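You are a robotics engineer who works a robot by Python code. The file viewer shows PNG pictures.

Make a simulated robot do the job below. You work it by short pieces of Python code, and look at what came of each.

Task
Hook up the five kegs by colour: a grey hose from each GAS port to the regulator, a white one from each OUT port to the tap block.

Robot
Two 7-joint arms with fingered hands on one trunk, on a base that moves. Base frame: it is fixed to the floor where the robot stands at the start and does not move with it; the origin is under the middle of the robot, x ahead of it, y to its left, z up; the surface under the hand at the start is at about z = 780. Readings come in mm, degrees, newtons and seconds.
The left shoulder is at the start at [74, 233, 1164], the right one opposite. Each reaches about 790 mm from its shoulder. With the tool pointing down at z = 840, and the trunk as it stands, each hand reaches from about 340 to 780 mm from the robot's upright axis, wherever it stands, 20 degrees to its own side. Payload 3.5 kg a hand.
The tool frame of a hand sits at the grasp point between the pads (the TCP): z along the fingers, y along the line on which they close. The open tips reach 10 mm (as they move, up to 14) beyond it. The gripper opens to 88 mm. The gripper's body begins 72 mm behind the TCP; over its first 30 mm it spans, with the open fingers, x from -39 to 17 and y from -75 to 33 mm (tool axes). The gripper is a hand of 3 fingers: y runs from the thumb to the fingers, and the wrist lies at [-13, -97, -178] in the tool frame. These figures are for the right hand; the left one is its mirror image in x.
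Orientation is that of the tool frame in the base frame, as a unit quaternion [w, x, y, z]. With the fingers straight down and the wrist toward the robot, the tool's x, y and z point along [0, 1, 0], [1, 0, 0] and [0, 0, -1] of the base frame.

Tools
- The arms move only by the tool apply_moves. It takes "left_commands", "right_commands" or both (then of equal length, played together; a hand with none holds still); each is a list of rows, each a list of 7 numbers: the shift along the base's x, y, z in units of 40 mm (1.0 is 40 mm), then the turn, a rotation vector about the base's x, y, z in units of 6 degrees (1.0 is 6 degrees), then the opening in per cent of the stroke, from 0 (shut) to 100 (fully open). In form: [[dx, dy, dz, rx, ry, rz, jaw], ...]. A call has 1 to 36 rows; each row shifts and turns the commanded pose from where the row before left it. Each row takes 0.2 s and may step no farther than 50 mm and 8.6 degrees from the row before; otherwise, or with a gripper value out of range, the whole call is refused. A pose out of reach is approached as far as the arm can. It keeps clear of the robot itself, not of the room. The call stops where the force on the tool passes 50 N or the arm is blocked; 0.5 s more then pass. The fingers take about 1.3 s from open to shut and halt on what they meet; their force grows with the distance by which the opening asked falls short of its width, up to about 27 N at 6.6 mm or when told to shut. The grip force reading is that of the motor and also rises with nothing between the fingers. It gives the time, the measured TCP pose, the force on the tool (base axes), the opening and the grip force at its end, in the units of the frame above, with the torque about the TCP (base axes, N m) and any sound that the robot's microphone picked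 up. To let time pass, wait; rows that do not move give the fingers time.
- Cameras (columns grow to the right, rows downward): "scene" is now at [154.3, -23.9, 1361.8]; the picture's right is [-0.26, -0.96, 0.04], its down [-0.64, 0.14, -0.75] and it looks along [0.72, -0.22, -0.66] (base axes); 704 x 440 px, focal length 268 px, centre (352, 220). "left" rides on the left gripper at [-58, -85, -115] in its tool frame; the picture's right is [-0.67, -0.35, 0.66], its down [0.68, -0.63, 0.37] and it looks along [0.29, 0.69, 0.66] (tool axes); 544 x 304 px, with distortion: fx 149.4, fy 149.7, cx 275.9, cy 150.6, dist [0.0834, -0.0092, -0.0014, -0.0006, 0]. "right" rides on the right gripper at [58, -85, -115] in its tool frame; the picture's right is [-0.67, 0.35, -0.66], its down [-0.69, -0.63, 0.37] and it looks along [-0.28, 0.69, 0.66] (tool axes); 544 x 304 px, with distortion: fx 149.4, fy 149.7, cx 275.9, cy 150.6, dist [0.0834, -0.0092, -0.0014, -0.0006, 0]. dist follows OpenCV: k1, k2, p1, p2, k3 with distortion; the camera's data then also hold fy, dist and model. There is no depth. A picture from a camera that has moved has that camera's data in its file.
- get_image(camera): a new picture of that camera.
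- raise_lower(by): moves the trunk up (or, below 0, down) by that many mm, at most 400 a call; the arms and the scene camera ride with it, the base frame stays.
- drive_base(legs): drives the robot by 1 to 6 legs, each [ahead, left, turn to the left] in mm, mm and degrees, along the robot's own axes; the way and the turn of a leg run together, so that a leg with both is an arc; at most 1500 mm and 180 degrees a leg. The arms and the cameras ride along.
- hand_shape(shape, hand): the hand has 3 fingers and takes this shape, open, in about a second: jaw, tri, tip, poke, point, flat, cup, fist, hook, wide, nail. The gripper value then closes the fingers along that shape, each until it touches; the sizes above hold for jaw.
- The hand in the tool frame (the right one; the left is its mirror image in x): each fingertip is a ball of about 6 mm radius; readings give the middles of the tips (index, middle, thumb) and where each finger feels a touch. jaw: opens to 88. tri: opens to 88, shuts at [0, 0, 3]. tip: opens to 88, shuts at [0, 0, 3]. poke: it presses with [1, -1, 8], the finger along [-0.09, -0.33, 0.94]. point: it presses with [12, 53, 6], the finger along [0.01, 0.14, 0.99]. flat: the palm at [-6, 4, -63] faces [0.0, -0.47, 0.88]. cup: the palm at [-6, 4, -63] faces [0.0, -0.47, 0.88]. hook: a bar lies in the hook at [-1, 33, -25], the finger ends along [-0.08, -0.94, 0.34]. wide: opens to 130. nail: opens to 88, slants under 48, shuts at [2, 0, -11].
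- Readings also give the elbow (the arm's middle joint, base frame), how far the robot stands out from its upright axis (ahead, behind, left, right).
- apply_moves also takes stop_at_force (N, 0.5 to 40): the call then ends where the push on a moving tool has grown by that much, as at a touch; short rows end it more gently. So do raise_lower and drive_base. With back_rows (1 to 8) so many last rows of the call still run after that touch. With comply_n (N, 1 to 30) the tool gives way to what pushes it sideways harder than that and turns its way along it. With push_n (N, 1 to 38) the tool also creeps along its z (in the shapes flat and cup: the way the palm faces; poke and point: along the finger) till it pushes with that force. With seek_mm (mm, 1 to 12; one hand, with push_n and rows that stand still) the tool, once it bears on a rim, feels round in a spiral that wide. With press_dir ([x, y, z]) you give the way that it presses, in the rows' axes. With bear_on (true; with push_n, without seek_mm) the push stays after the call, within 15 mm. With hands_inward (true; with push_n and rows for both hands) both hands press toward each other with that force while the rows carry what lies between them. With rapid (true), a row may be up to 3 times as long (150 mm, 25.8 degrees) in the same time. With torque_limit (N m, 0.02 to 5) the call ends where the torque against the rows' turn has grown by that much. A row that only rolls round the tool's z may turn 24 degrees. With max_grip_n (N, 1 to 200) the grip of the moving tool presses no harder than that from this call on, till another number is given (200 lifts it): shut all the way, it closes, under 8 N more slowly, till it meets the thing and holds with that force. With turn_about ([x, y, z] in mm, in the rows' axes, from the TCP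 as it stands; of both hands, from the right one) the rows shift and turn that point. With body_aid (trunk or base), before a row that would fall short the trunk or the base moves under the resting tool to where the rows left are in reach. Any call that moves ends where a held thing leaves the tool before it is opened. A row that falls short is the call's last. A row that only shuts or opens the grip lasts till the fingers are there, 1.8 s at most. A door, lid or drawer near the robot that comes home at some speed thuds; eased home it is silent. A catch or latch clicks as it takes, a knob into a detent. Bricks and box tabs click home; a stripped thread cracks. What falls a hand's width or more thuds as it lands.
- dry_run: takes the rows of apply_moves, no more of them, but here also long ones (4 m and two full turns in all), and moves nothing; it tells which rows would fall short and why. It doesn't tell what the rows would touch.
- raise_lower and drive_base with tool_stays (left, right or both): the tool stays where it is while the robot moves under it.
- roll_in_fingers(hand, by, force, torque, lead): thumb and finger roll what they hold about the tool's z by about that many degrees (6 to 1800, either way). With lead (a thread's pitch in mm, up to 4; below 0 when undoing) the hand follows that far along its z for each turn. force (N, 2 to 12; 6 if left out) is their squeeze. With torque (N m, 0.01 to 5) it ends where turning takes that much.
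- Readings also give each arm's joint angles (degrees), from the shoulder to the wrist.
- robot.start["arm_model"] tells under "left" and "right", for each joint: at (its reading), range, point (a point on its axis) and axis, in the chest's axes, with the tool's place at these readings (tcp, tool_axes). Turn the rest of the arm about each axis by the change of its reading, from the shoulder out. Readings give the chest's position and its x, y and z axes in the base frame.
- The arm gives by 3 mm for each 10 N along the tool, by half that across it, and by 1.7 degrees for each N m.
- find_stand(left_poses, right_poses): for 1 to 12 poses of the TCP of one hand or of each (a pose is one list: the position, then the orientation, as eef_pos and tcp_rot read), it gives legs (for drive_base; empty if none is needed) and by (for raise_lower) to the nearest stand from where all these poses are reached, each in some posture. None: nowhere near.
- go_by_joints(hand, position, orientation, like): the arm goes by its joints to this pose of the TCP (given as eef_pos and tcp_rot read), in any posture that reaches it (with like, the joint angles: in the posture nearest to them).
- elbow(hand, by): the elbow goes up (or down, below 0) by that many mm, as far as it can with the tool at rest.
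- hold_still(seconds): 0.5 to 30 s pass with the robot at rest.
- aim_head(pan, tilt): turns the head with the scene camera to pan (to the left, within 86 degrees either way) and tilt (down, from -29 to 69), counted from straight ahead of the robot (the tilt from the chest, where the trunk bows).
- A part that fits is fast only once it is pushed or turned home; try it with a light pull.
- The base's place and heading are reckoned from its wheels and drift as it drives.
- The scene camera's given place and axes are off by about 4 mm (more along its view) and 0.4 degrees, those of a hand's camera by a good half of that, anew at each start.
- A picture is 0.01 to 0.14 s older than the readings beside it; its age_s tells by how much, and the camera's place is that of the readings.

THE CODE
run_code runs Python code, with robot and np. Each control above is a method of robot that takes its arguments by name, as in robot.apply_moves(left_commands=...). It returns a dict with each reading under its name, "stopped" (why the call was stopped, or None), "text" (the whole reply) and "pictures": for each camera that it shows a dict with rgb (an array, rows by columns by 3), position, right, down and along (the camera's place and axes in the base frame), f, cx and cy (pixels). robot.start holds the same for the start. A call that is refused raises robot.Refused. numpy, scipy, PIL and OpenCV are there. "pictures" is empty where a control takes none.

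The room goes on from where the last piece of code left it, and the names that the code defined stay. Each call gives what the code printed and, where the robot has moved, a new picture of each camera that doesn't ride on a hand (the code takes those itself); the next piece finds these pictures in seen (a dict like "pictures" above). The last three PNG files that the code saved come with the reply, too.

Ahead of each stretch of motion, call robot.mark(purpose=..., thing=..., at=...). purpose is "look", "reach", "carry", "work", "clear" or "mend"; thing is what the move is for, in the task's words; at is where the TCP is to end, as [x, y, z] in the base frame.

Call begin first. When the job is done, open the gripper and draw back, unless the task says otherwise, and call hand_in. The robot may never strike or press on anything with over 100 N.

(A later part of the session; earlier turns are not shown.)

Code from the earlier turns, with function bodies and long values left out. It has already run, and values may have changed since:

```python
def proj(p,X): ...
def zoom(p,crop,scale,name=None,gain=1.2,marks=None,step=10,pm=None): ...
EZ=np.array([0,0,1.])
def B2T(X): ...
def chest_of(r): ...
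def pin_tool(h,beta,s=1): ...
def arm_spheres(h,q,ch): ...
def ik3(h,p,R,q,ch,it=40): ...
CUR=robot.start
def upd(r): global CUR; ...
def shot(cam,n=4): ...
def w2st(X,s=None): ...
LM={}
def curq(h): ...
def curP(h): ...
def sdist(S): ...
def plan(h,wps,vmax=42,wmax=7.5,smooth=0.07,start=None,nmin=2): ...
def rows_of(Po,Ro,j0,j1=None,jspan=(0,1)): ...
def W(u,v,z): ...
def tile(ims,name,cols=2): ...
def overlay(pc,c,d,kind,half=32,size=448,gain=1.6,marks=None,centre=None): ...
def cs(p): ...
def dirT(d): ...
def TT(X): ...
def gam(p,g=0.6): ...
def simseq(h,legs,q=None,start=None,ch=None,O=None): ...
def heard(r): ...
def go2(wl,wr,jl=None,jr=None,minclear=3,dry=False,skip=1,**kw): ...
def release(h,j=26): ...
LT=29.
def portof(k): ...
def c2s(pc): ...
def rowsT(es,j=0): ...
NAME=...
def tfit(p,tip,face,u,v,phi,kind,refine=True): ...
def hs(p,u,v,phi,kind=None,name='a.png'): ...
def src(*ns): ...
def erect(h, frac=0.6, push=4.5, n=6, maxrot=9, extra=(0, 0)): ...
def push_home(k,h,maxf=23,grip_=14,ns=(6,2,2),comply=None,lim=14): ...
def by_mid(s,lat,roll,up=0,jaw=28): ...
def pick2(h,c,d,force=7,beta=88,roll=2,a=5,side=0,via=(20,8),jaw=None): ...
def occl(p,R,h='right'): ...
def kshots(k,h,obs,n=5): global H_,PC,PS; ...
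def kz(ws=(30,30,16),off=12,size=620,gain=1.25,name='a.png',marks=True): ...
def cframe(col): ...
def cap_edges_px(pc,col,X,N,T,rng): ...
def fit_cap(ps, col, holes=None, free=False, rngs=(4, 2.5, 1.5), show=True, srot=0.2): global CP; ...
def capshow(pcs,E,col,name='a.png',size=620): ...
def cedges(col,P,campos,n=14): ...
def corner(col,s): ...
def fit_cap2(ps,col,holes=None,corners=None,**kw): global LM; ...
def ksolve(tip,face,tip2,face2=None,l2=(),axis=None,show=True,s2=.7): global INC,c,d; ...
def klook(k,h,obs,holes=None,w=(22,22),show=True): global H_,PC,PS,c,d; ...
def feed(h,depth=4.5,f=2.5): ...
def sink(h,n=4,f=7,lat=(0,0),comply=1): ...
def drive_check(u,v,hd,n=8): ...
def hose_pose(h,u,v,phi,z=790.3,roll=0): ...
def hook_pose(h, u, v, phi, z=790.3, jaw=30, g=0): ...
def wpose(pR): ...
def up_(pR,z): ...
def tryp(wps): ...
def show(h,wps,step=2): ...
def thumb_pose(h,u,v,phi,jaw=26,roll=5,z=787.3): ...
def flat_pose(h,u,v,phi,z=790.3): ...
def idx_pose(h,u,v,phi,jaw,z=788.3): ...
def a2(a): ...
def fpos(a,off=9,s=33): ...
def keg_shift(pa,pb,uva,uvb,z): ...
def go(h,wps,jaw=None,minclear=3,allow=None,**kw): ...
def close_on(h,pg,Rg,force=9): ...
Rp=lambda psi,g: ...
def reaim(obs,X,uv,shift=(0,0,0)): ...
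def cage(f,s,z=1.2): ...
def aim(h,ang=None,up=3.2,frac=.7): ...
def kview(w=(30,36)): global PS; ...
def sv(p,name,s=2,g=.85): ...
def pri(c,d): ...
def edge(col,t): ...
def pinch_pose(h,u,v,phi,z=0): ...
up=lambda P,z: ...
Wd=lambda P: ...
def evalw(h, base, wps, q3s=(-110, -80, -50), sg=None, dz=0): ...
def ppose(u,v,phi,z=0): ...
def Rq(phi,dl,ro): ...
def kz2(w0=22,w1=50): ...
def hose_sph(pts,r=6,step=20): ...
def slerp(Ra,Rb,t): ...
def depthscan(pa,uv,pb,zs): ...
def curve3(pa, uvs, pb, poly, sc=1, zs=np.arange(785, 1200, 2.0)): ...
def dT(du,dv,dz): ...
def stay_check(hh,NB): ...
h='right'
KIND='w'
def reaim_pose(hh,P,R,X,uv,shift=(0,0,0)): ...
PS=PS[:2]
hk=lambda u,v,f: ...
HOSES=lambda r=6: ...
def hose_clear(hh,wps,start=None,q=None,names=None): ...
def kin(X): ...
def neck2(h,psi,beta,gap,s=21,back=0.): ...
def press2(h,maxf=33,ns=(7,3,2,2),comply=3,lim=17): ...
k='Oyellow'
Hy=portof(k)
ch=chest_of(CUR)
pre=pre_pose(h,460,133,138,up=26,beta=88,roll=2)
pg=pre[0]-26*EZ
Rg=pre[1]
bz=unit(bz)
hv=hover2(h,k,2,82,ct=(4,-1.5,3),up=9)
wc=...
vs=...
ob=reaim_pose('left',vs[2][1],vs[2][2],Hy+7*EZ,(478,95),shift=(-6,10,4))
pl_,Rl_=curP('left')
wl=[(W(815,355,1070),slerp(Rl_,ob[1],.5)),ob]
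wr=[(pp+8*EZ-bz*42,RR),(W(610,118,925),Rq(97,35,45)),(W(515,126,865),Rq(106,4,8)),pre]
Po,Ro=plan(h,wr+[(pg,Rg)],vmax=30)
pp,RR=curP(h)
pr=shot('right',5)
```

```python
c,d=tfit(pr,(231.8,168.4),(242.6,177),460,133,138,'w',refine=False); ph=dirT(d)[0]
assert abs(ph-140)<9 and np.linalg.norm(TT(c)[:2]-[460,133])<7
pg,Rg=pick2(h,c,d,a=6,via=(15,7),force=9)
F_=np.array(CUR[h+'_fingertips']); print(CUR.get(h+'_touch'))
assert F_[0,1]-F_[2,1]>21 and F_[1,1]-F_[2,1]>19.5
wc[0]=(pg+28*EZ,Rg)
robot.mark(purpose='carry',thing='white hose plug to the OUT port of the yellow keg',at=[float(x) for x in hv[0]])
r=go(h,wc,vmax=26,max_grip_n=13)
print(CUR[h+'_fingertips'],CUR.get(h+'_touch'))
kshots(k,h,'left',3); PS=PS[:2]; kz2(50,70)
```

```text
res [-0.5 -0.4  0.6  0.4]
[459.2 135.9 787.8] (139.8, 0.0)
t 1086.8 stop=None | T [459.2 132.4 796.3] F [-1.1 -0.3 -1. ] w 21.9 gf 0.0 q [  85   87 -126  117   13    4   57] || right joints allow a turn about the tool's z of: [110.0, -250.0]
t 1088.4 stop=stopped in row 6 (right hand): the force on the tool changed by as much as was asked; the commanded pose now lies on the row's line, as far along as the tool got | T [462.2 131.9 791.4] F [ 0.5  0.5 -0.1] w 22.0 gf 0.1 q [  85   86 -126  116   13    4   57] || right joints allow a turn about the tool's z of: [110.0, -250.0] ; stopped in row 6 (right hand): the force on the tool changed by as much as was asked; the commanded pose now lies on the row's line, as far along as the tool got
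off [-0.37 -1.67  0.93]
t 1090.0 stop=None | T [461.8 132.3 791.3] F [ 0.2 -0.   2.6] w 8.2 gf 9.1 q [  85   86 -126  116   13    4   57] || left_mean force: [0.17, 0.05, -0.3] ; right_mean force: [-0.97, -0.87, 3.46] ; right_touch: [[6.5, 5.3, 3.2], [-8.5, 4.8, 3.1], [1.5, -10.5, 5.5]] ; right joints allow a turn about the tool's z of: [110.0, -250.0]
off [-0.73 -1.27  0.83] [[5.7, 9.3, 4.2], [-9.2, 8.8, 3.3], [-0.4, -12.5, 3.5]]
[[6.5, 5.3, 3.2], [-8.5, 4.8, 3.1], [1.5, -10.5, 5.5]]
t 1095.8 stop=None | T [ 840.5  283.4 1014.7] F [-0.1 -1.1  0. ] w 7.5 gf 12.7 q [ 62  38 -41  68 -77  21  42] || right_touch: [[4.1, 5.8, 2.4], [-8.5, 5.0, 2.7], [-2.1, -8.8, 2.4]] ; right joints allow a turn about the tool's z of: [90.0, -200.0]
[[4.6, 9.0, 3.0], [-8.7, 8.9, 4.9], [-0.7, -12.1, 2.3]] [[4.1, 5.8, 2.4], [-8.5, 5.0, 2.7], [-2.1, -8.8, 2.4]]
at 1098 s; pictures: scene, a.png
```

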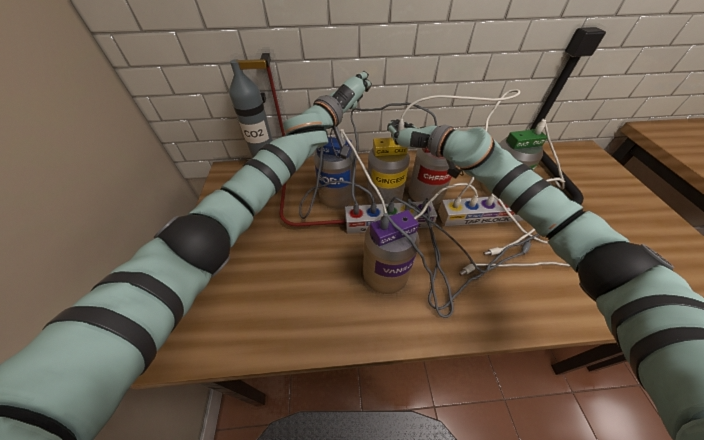

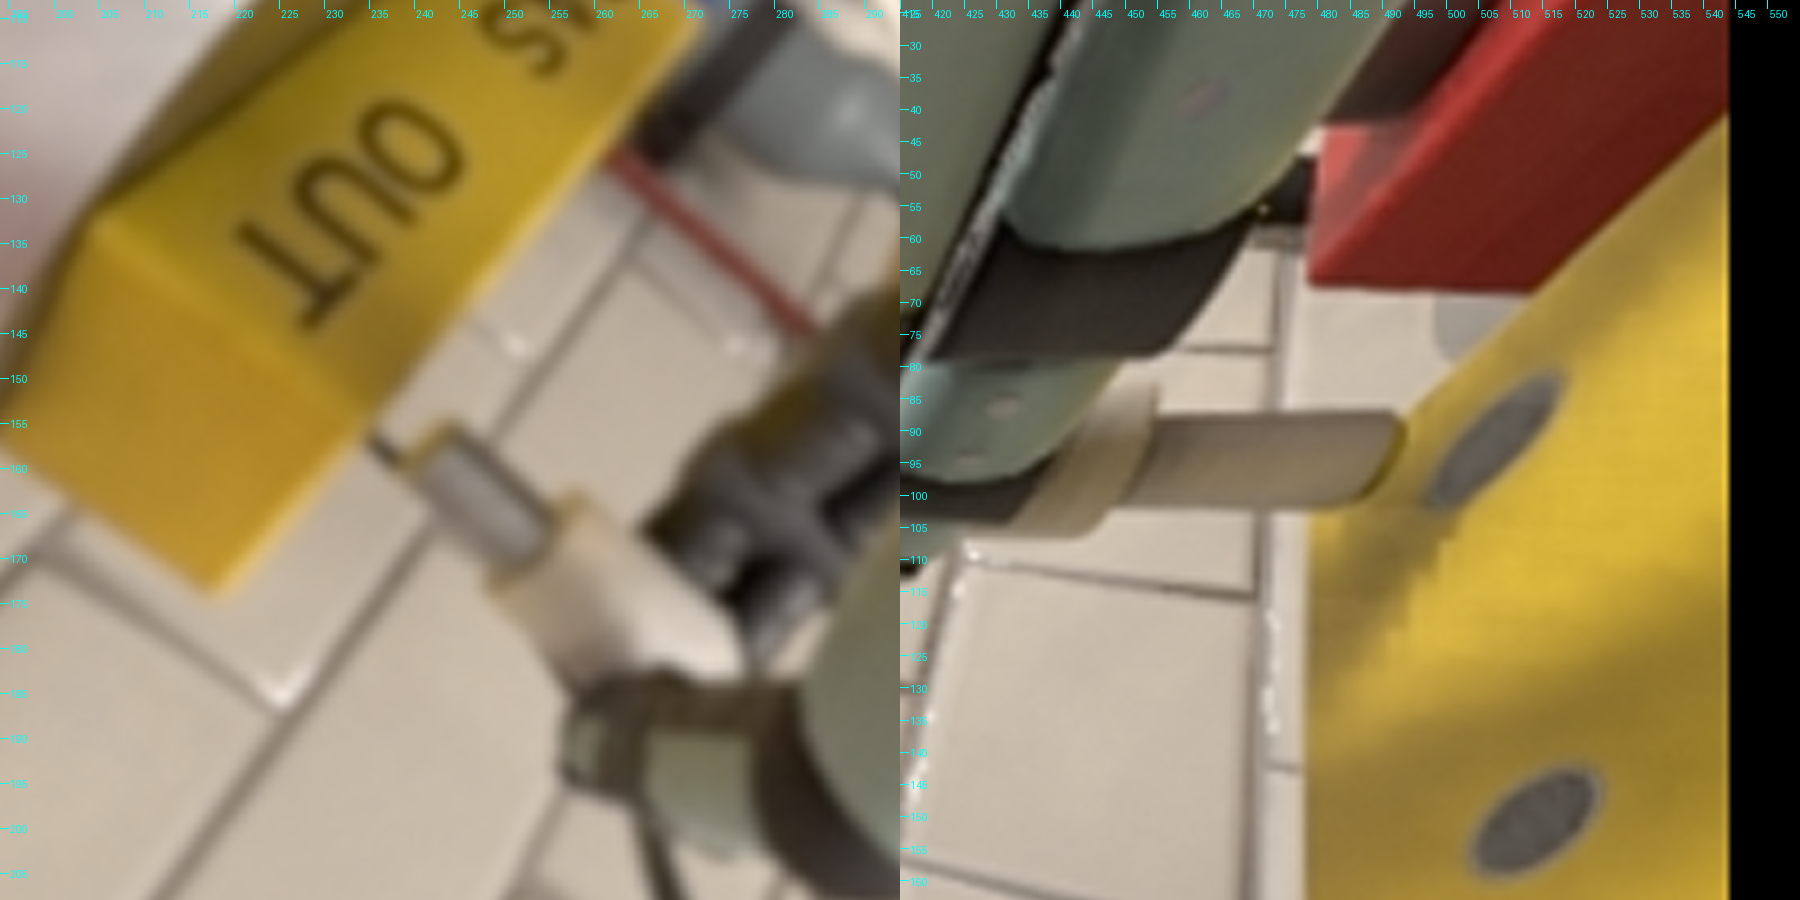

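```python
pcs,E=fit_cap2(PS,'yellow',holes={1:{'Oyellow':(508,91.5),'Gyellow':(514,151)}},corners={0:{'FR':(235.3,154),'BR':(218.3,174.8)}})
PC=[c2s(p) for p in pcs]; H_=w2st(LM[k]); pp,RR=curP(h); c=pp+RR@np.array([4,-1.5,3]); d=RR@pin_tool(h,88)
ksolve((241.3,158),(253,168.8),(488,94.3),face2=(446,95),s2=1.1,show=False)
e_=B2T(c+LT*d-H_); assert np.hypot(*e_[:2])<7
aim(h,4,up=3.5); print(sdist(arm_spheres(h,curq(h),chest_of(CUR))[0][4:])); kshots(k,h,'left',3); PS=PS[:2]; kz2(40,45)
```

```text
right 13 shift [ 5.7  1.9 -0.3] [0.14 0.18 0.5 ]
left 19 shift [ 3.8 -2.7 -2. ] [-0.05  0.54  0.1 ]
[40.97 19.22 30.   -1.07 -0.16]
res [-0.1 -0.1  0.4  0.4  0.  -0.1  0.4  0.5] tip sd [0.5 0.5 0.2]
beta 93 dir [-0.2  -0.04 -0.98] tip-hole [ 2.9 -0.2  5.2]
t 1102.8 stop=None | T [ 835.   283.6 1012.8] F [ 0.5  0.1 -0.2] w 7.6 gf 12.8 q [ 58  36 -36  70 -75  20  34] || right_touch: [[4.1, 5.9, 2.9], [-7.5, 5.2, 3.6], [-0.8, -7.6, 3.1]] ; right joints allow a turn about the tool's z of: [100.0, -190.0]
(46, 'yellow', 1)
at 1104 s; pictures: scene, a.png
```

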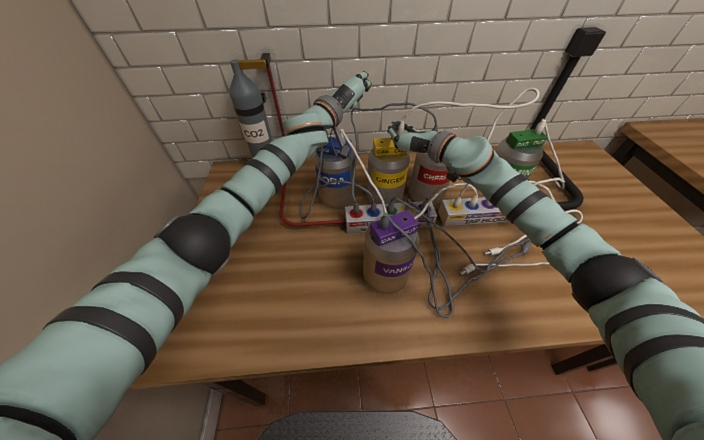

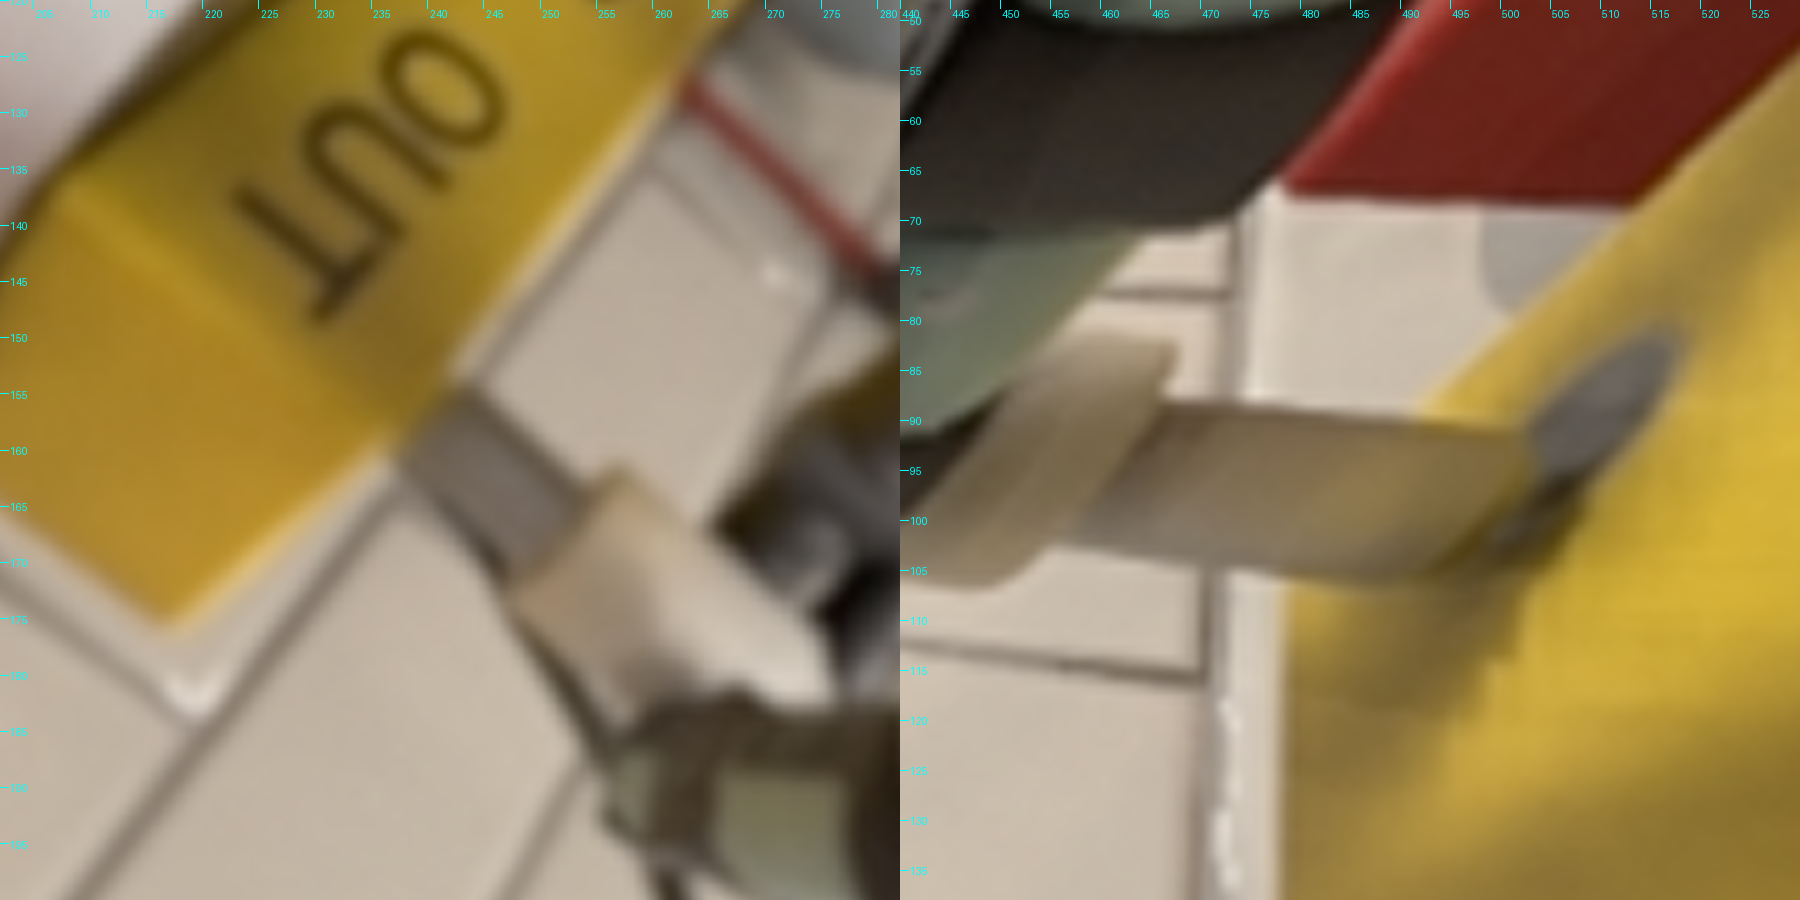

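```python
pcs,E=fit_cap2(PS,'yellow',holes={1:{'Oyellow':(508,91.5),'Gyellow':(514,151)}},corners={0:{'FR':(236.5,159.3),'BR':(217,176.3)}})
PC=[c2s(p) for p in pcs]; H_=w2st(LM[k])
ksolve((240.3,157.6),(252,168.3),(498,98.7),face2=(456,94.5),s2=1.1,show=True)
```

```text
right 14 shift [ 5.1  2.4 -1.8] [-0.01 -0.03  0.14]
left 17 shift [ 3.8 -2.6 -2. ] [-0.06  0.54  0.08]
[40.97 19.22 30.   -1.07 -0.16]
res [-1.  -1.7 -0.1 -0.3 -1.6 -1.6 -0.6 -0.5] tip sd [0.4 0.5 0.4]
beta 89 dir [-0.06  0.03 -1.  ] tip-hole [2.5 2.3 2.4]
at 1104 s; pictures: a.png
```

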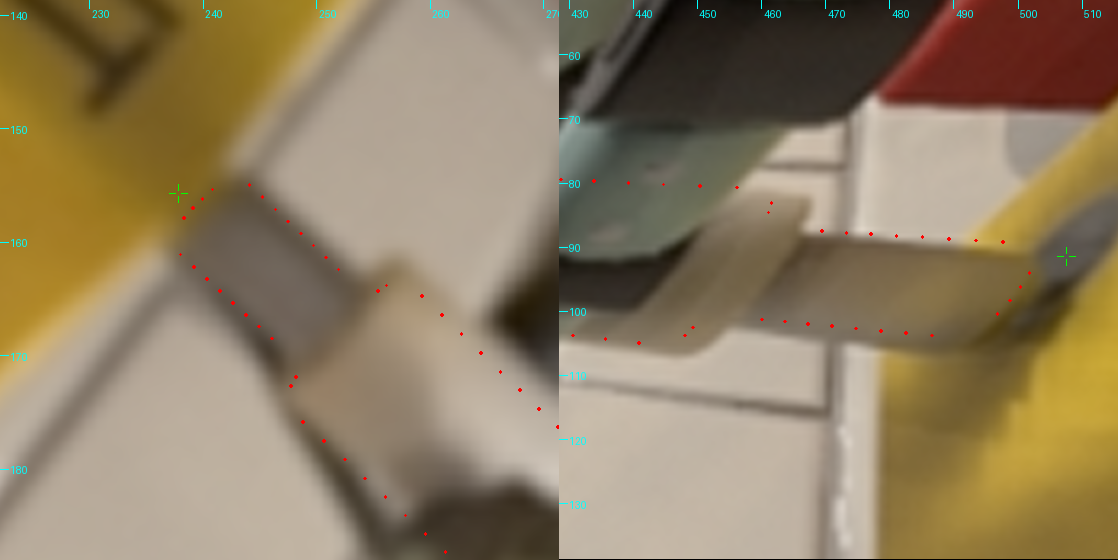

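```python
robot.mark(purpose='work',thing='put the white plug into the OUT port of the yellow keg',at=[float(x) for x in portof(k)+25*EZ])
c=c+dT(.4,.4,0); feed(h); kview((30,40))
```

```text
stopped [-2.5 -2.4 -7.7] depth by kinematics 5.3 [-0.3 -1.2  1.3] [[3.9, 9.3, 3.9], [-8.9, 8.0, 2.9], [-0.2, -11.8, 2.5]] []
at 1107 s; pictures: scene, a.png
```

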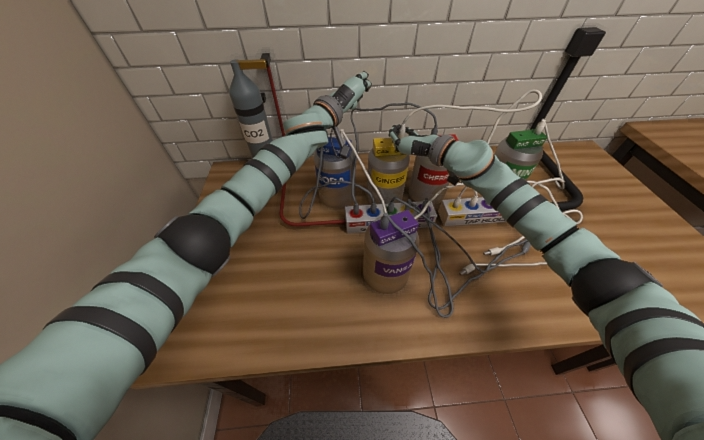

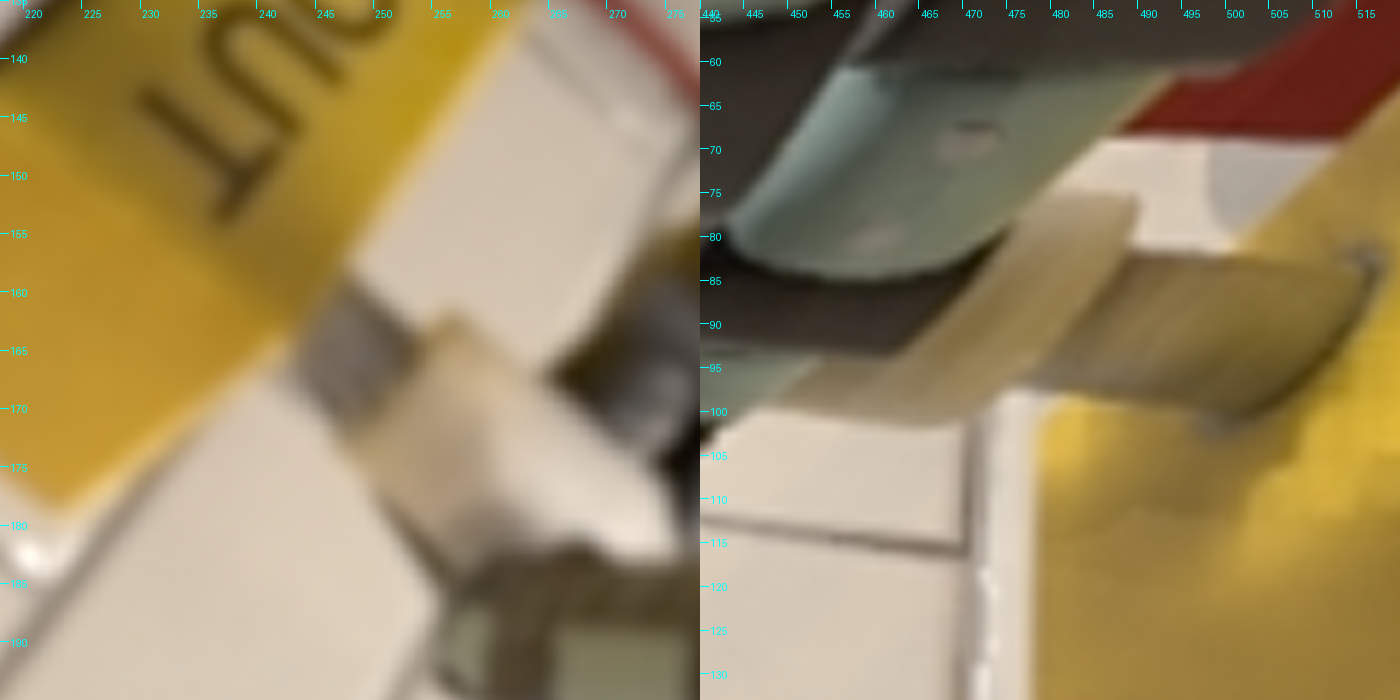

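```python
robot.mark(purpose='work',thing='press the plug home in the port '+NAME[k],at=[float(x) for x in portof(k)+np.array([0,0,25])])
erect(h,frac=.2,push=4); sink(h); ok=push_home(k,h,maxf=27,grip_=24,comply=1.5,lim=11); print(ok); kview((30,40))
```

```text
None asked [-1.7  0.9 -0.1] got [-1.2 -0.7  1.2] [-0.1  0.5  3.7] [[4.0, 8.6, 4.1], [-8.9, 8.0, 2.9], [-1.0, -12.7, 2.8]] []
free [-0.8  2.7 -6.1] [0.9 0.2 6.4] [[5.0, 9.3, 3.9], [-9.7, 7.9, 3.4], [-0.7, -12.7, 3.2]] []
False F [ 2.51  1.56 22.2 ] moved [ 1.11 -0.12 -2.3 ] [] [[4.7, 7.5, 3.7], [-7.8, 9.2, 4.4], [-3.3, -12.1, 1.4]]
False F [ 0.59  1.28 19.7 ] moved [ 0.55  0.52 -6.3 ] [] [[4.7, 7.5, 3.7], [-7.8, 9.2, 4.4], [-6.0, -12.4, 1.9]]
False F [ 2.48  1.66 21.8 ] moved [ 0.42  0.9  -9.  ] [] [[4.7, 7.5, 3.7], [-7.8, 9.2, 4.4], [-7.6, -11.4, 2.2]]
False
at 1113 s; pictures: scene, a.png
```

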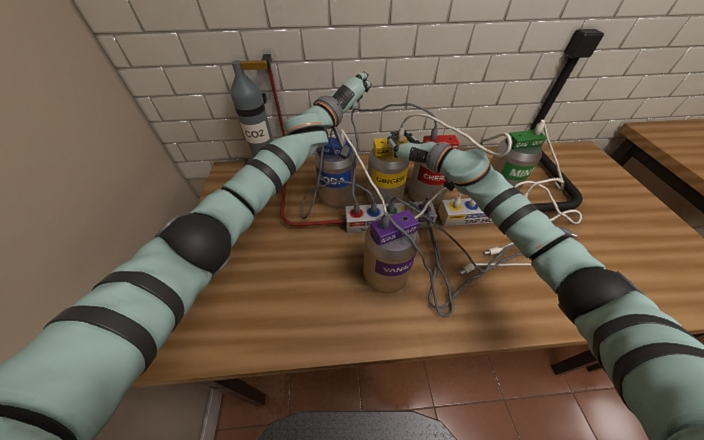

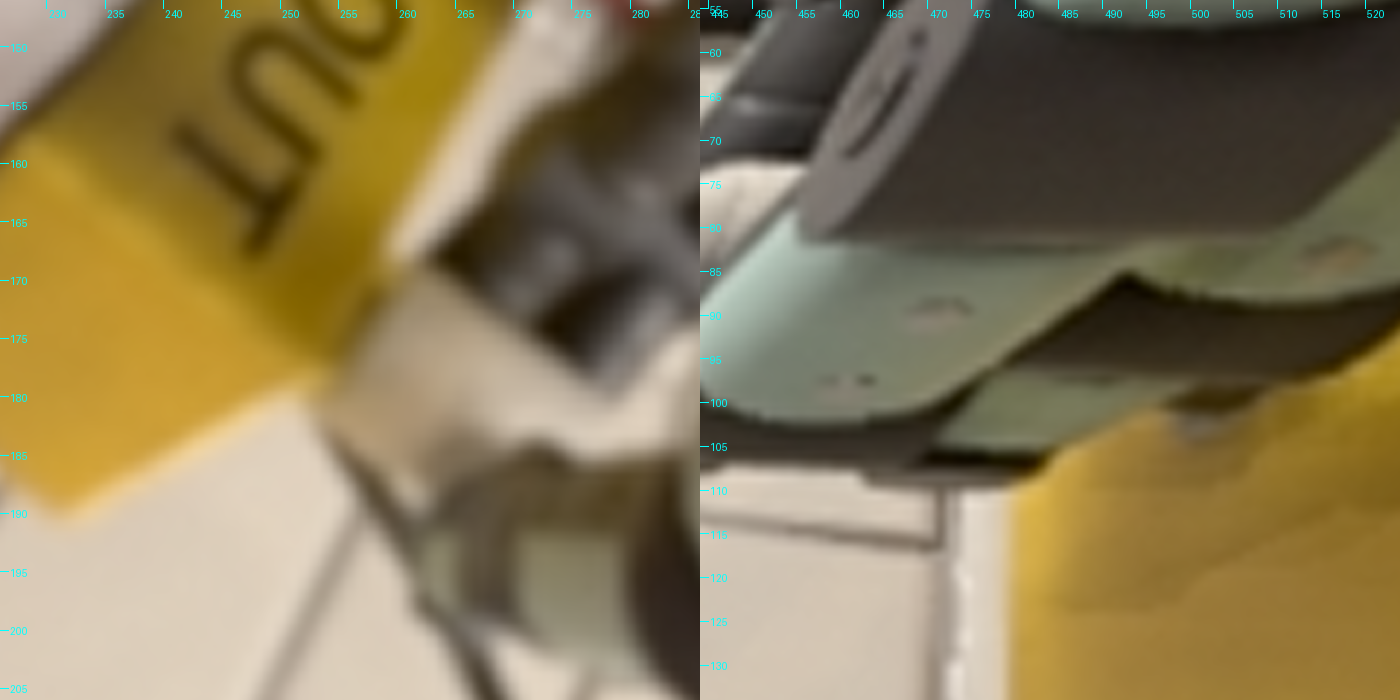

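```python
PS=[shot(h,6),shot('left',6)]
sv(gam(cs(PS[0]),.8),'a.png',2.4); sv(gam(cs(PS[1]),.8),'b.png',2.4)
print(B2T(curP(h)[0]-H_), CUR['right_force'], CUR['right_opening'] if 'right_opening' in CUR else None)
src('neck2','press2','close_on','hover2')
```

```text
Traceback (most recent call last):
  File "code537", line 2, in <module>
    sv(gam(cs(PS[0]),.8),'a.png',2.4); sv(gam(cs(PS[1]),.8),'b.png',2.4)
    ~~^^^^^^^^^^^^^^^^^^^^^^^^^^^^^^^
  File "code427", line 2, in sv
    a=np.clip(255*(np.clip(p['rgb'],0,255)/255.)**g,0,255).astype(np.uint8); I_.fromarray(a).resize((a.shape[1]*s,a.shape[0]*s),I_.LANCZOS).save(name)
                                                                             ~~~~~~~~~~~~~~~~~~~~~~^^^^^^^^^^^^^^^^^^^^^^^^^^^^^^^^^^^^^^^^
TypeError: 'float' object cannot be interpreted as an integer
at 1113 s; pictures: none, as the robot has not moved
```

```python
sv(cs(PS[0]),'a.png',2); sv(cs(PS[1]),'b.png',2)
print(B2T(curP(h)[0]-H_), CUR['right_force'])
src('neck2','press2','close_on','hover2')
```

```text
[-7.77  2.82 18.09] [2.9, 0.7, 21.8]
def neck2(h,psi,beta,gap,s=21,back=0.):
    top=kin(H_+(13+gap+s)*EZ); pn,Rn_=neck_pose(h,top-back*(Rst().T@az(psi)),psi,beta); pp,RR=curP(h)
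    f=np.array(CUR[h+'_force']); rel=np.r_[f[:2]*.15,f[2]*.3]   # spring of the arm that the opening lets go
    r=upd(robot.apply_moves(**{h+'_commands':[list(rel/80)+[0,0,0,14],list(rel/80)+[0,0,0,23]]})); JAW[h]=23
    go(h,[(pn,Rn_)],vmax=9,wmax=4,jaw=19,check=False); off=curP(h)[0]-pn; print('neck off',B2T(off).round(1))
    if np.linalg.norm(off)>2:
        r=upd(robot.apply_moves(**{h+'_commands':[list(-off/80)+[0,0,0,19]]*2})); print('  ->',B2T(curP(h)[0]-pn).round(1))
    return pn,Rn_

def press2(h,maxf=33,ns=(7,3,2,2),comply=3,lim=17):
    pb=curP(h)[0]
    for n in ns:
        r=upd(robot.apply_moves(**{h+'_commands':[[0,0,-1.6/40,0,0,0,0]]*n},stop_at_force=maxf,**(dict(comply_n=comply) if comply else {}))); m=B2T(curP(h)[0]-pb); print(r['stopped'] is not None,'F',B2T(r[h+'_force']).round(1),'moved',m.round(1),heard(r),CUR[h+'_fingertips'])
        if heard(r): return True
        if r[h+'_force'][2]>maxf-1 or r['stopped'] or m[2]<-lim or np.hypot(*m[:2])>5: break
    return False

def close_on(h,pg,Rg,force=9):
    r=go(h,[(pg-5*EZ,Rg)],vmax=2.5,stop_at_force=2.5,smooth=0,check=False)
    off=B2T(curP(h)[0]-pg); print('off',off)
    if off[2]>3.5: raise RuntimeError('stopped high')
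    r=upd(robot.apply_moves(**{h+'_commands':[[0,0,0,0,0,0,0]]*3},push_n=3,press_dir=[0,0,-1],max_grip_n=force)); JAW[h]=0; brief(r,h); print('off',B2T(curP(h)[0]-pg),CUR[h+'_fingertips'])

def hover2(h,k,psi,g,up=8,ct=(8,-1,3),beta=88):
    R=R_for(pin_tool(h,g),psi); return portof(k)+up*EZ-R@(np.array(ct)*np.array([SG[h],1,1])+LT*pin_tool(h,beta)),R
at 1113 s; pictures: a.png, b.png
```

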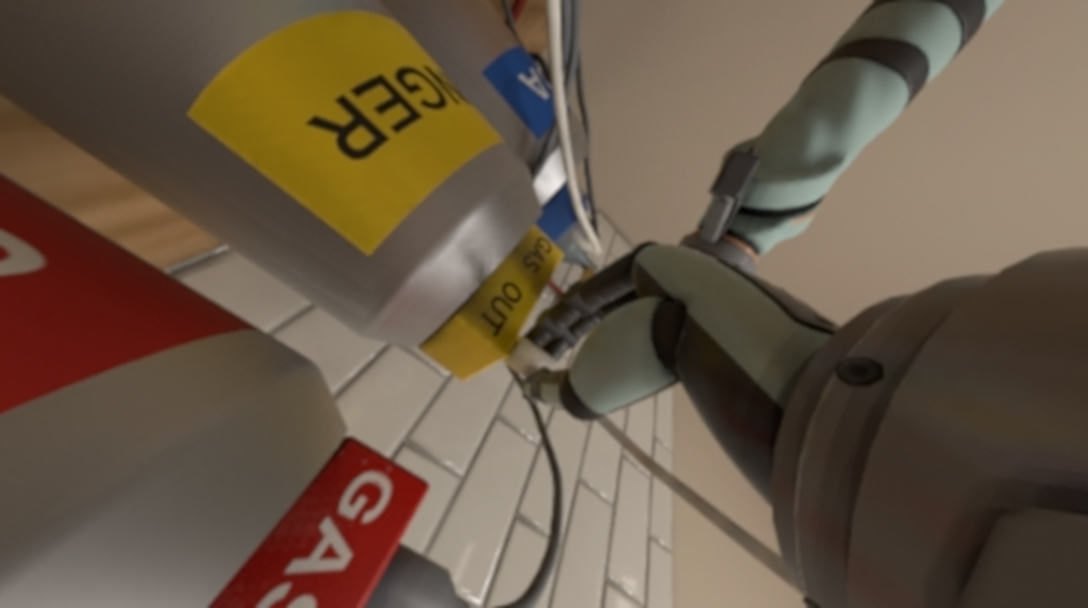

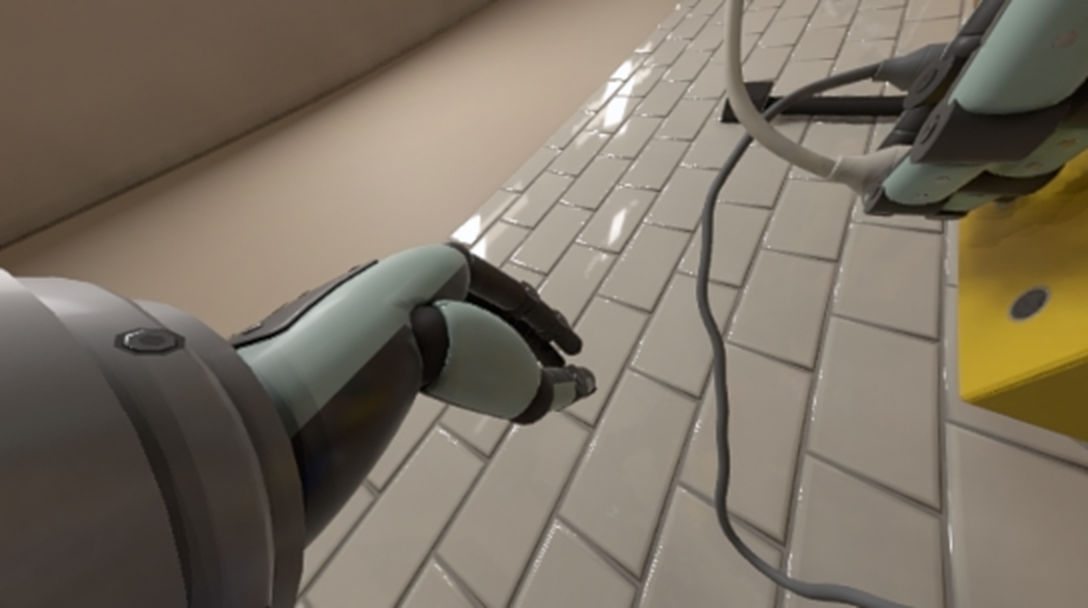

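```python
ims=[]
for p_,w_,off in zip(PS,(34,50),(14,24)):
    pc=cs(p_); u,v=proj(pc,H_+off*EZ)[0].round(); print([proj(pc,kin(H_+z*EZ) if p_ is PS[0] and False else H_+z*EZ)[0].round(1) for z in (0,13,25,37,50)]); ims.append(zoom(gam(pc,.8),(u-w_,v-w_,u+w_,v+w_),700/2/w_,step=5,gain=1.35))
tile(ims,'a.png')
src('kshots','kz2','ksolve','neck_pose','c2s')
```

```text
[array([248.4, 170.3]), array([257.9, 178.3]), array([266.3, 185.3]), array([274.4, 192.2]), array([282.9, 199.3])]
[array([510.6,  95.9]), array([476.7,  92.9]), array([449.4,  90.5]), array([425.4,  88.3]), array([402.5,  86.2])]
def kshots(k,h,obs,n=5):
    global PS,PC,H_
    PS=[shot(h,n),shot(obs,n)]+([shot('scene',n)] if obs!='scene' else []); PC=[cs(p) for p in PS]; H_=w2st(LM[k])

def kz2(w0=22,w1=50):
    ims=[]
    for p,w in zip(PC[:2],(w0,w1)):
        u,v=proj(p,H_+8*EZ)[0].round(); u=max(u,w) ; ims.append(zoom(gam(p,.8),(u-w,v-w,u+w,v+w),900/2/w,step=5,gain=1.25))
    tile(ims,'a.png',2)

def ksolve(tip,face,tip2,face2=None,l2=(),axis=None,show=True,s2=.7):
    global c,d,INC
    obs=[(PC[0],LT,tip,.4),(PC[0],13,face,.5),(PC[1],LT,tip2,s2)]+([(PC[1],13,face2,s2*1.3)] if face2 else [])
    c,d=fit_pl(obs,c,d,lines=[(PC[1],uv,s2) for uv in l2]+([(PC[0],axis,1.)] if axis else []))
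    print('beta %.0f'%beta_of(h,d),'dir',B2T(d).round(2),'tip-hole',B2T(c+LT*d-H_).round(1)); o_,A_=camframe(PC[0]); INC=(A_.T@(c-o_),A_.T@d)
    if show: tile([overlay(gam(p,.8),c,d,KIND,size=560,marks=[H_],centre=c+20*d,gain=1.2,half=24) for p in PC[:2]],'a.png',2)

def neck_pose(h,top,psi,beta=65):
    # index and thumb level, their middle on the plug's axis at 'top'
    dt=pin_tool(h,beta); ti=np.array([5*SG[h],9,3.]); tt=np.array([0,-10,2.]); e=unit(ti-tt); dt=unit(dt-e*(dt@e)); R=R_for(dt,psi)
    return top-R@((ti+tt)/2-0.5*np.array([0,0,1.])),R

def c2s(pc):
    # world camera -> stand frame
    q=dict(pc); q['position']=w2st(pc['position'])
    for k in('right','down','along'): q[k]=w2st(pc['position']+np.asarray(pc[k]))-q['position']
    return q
at 1113 s; pictures: a.png
```

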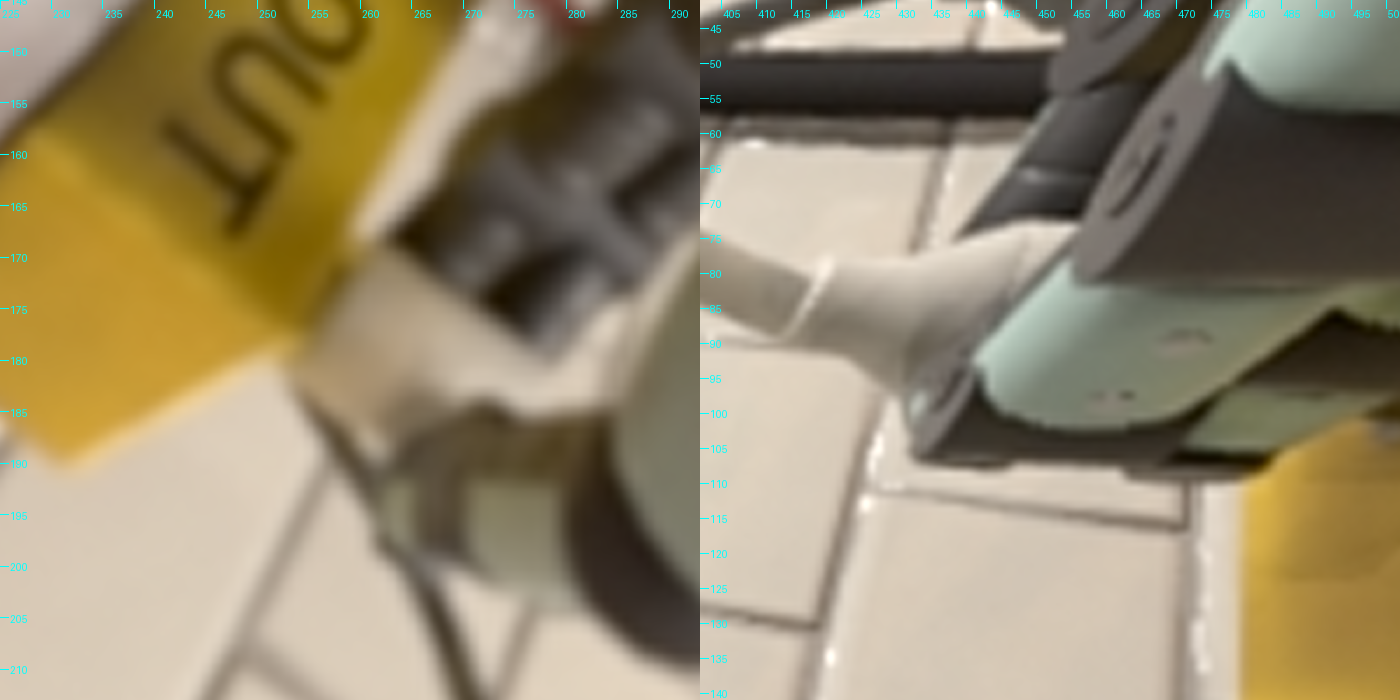

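```python
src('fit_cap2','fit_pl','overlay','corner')
print(H_, w2st(LM[k]))
```

```text
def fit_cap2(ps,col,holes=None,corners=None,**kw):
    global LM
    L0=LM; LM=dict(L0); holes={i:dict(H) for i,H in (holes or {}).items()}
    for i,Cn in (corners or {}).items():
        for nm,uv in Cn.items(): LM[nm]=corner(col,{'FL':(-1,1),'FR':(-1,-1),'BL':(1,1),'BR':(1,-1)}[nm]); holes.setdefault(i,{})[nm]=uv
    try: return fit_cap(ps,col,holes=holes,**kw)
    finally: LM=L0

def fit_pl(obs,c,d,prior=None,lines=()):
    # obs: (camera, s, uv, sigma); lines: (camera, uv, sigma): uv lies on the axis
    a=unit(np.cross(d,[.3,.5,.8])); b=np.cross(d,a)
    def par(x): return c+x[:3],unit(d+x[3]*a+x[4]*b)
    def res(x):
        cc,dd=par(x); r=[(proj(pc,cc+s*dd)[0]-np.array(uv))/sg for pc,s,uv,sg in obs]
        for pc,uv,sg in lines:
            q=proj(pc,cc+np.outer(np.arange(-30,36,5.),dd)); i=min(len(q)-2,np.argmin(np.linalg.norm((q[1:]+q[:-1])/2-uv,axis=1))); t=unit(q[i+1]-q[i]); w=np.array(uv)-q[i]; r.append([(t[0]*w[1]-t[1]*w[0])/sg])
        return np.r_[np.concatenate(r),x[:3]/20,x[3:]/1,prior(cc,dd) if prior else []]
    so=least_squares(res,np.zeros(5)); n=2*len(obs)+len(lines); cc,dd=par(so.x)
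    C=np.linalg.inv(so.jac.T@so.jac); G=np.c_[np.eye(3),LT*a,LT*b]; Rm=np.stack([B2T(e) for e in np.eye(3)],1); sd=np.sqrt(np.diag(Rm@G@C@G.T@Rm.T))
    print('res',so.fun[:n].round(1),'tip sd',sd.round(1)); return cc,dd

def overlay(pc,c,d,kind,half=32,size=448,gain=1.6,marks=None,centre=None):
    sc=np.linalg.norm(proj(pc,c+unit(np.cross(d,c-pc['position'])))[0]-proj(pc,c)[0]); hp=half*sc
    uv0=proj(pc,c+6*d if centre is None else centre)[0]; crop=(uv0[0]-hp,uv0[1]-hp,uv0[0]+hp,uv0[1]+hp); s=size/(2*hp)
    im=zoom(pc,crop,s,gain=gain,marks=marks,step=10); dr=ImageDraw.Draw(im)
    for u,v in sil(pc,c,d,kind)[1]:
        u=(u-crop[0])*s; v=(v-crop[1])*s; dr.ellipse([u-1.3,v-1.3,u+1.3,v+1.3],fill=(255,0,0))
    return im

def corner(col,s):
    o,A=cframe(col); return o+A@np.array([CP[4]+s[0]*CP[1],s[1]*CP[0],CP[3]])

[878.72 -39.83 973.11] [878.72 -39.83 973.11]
at 1113 s; pictures: none, as the robot has not moved
```

```python
PCL=PC[1]
kshots(k,h,'left',5); PS=PS[:2]
pcs,E=fit_cap2(PS,'yellow',holes={1:{'Gyellow':(514.5,151.5),'Oyellow':(508,91.5)}},corners={0:{'FR':(252.5,179.5),'BR':(232,190)}})
PC=[c2s(p) for p in pcs]; H_=w2st(LM[k])
for p in PC: print([proj(p,H_+z*EZ)[0].round(1) for z in (0,13,25,37,50)])
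c=H_+(13+3.5)*EZ; d=-EZ.copy()
tile([overlay(gam(p,.8),c,d,KIND,size=800,marks=[H_],centre=c-4*d,gain=1.2,half=30) for p in PC[:2]],'a.png',2)
```

```text
right 14 shift [ 2.3  2.5 -2.4] [-0.04 -0.08 -0.57]
left 12 shift [ 4.1 -4.1 -4.2] [-0.02  0.03  0.23]
[40.97 19.22 30.   -1.07 -0.16]
[array([251.1, 171.6]), array([260.7, 179.6]), array([269.1, 186.8]), array([277.3, 193.7]), array([285.8, 201. ])]
[array([508. ,  91.6]), array([473.2,  88.8]), array([445.4,  86.6]), array([420.9,  84.6]), array([397.7,  82.6])]
at 1113 s; pictures: a.png
```

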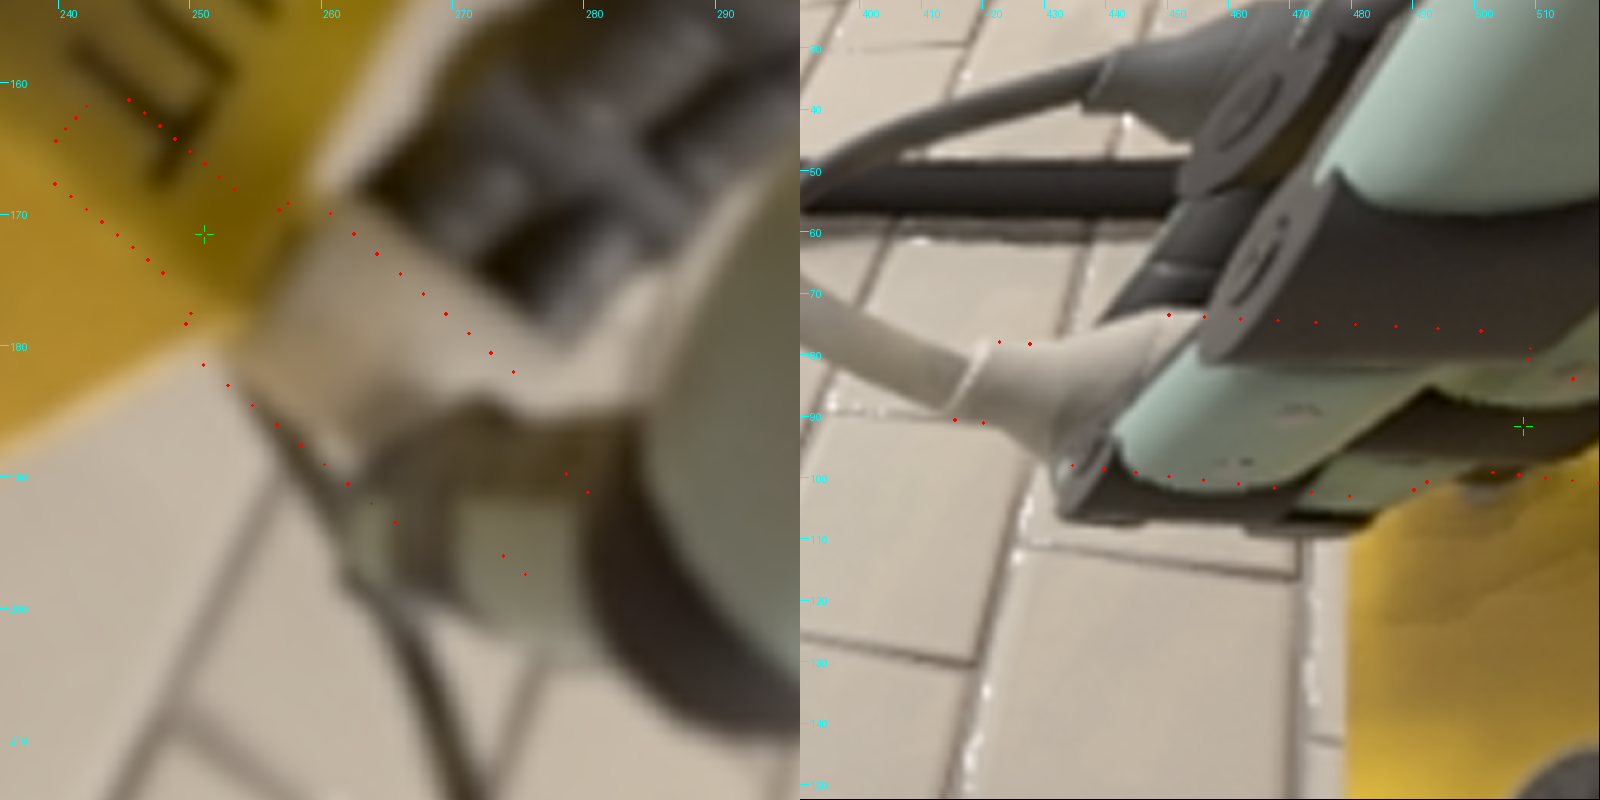

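```python
pb=curP(h)[0]
r=upd(robot.apply_moves(**{h+'_commands':rowsT([(0.3,0.4,-1.2)]*3)},stop_at_force=9,max_grip_n=30))
print(r['stopped'],B2T(curP(h)[0]-pb).round(1),B2T(r[h+'_force']).round(1),heard(r),CUR[h+'_fingertips'])
print([l for l in r['text'].split('\n') if 'right' in l][:12])
```

```text
None [ 0.7 -1.3 -0.6] [ 2.1  1.3 24.6] [] [[4.7, 7.5, 3.7], [-8.5, 8.9, 4.1], [-10.6, -11.2, 1.1]]
['right_eef_pos: [872.6, -36.0, 990.6]', 'right_tcp_rot: [0.681, 0.116, 0.716, -0.103]', 'right_force: [2.4, 0.5, 24.6]', 'right_ft_torque: [0.22, -0.12, 0.09]', 'right_grip_width: 3.4', 'right_grip_force: 27.1', 'right_shape: jaw', 'right_fingertips: [[4.7, 7.5, 3.7], [-8.5, 8.9, 4.1], [-10.6, -11.2, 1.1]]', 'right_touch: [[4.0, 4.6, 3.0], [-9.2, 5.4, 3.5], [-9.6, -8.1, 1.5]]', 'right_joint angles: [54.4, 32.1, -31.0, 66.9, -72.3, 22.8, 22.3]', 'right_elbow: [387.5, -57.7, 996.6]', "right joints allow a turn about the tool's z of: [100.0, -190.0]"]
at 1113 s; pictures: scene
```

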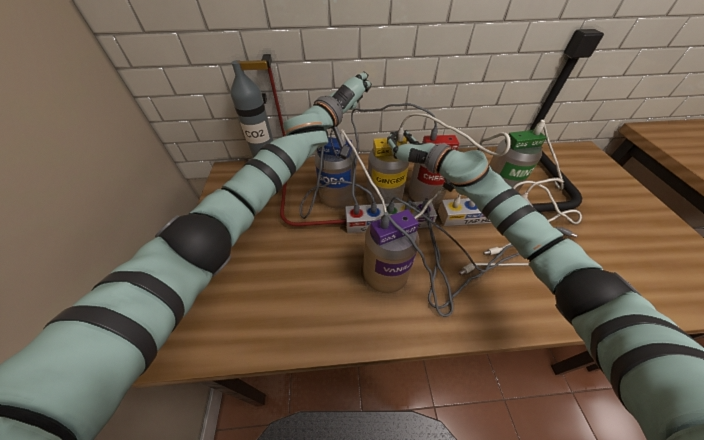

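```python
robot.mark(purpose='mend',thing='grip the ginger OUT plug at its neck',at=[float(x) for x in kin(H_+36*EZ)])
pn,Rn_=neck2(h,2,68,2.5,back=3)
print(CUR[h+'_force'],CUR[h+'_fingertips'],CUR[h+'_touch'] if h+'_touch' in CUR else None)
kview((34,55))
```

```text
t 1116.6 stop=None | T [ 832.7  279.5 1012.7] F [ 0.1 -0.5 -0.1] w 17.5 gf 0.1 q [ 67  45 -53  72 -74  13  74] || right joints allow a turn about the tool's z of: [150.0, -220.0]
neck off [ 0.9 -0.2 -2.2]
  -> [0.9 0.6 2.1]
[1.0, 0.0, -0.2] [[4.7, 14.5, 2.8], [-9.1, 13.9, 3.2], [0.5, -15.0, 2.0]] None
at 1118 s; pictures: scene, a.png
```

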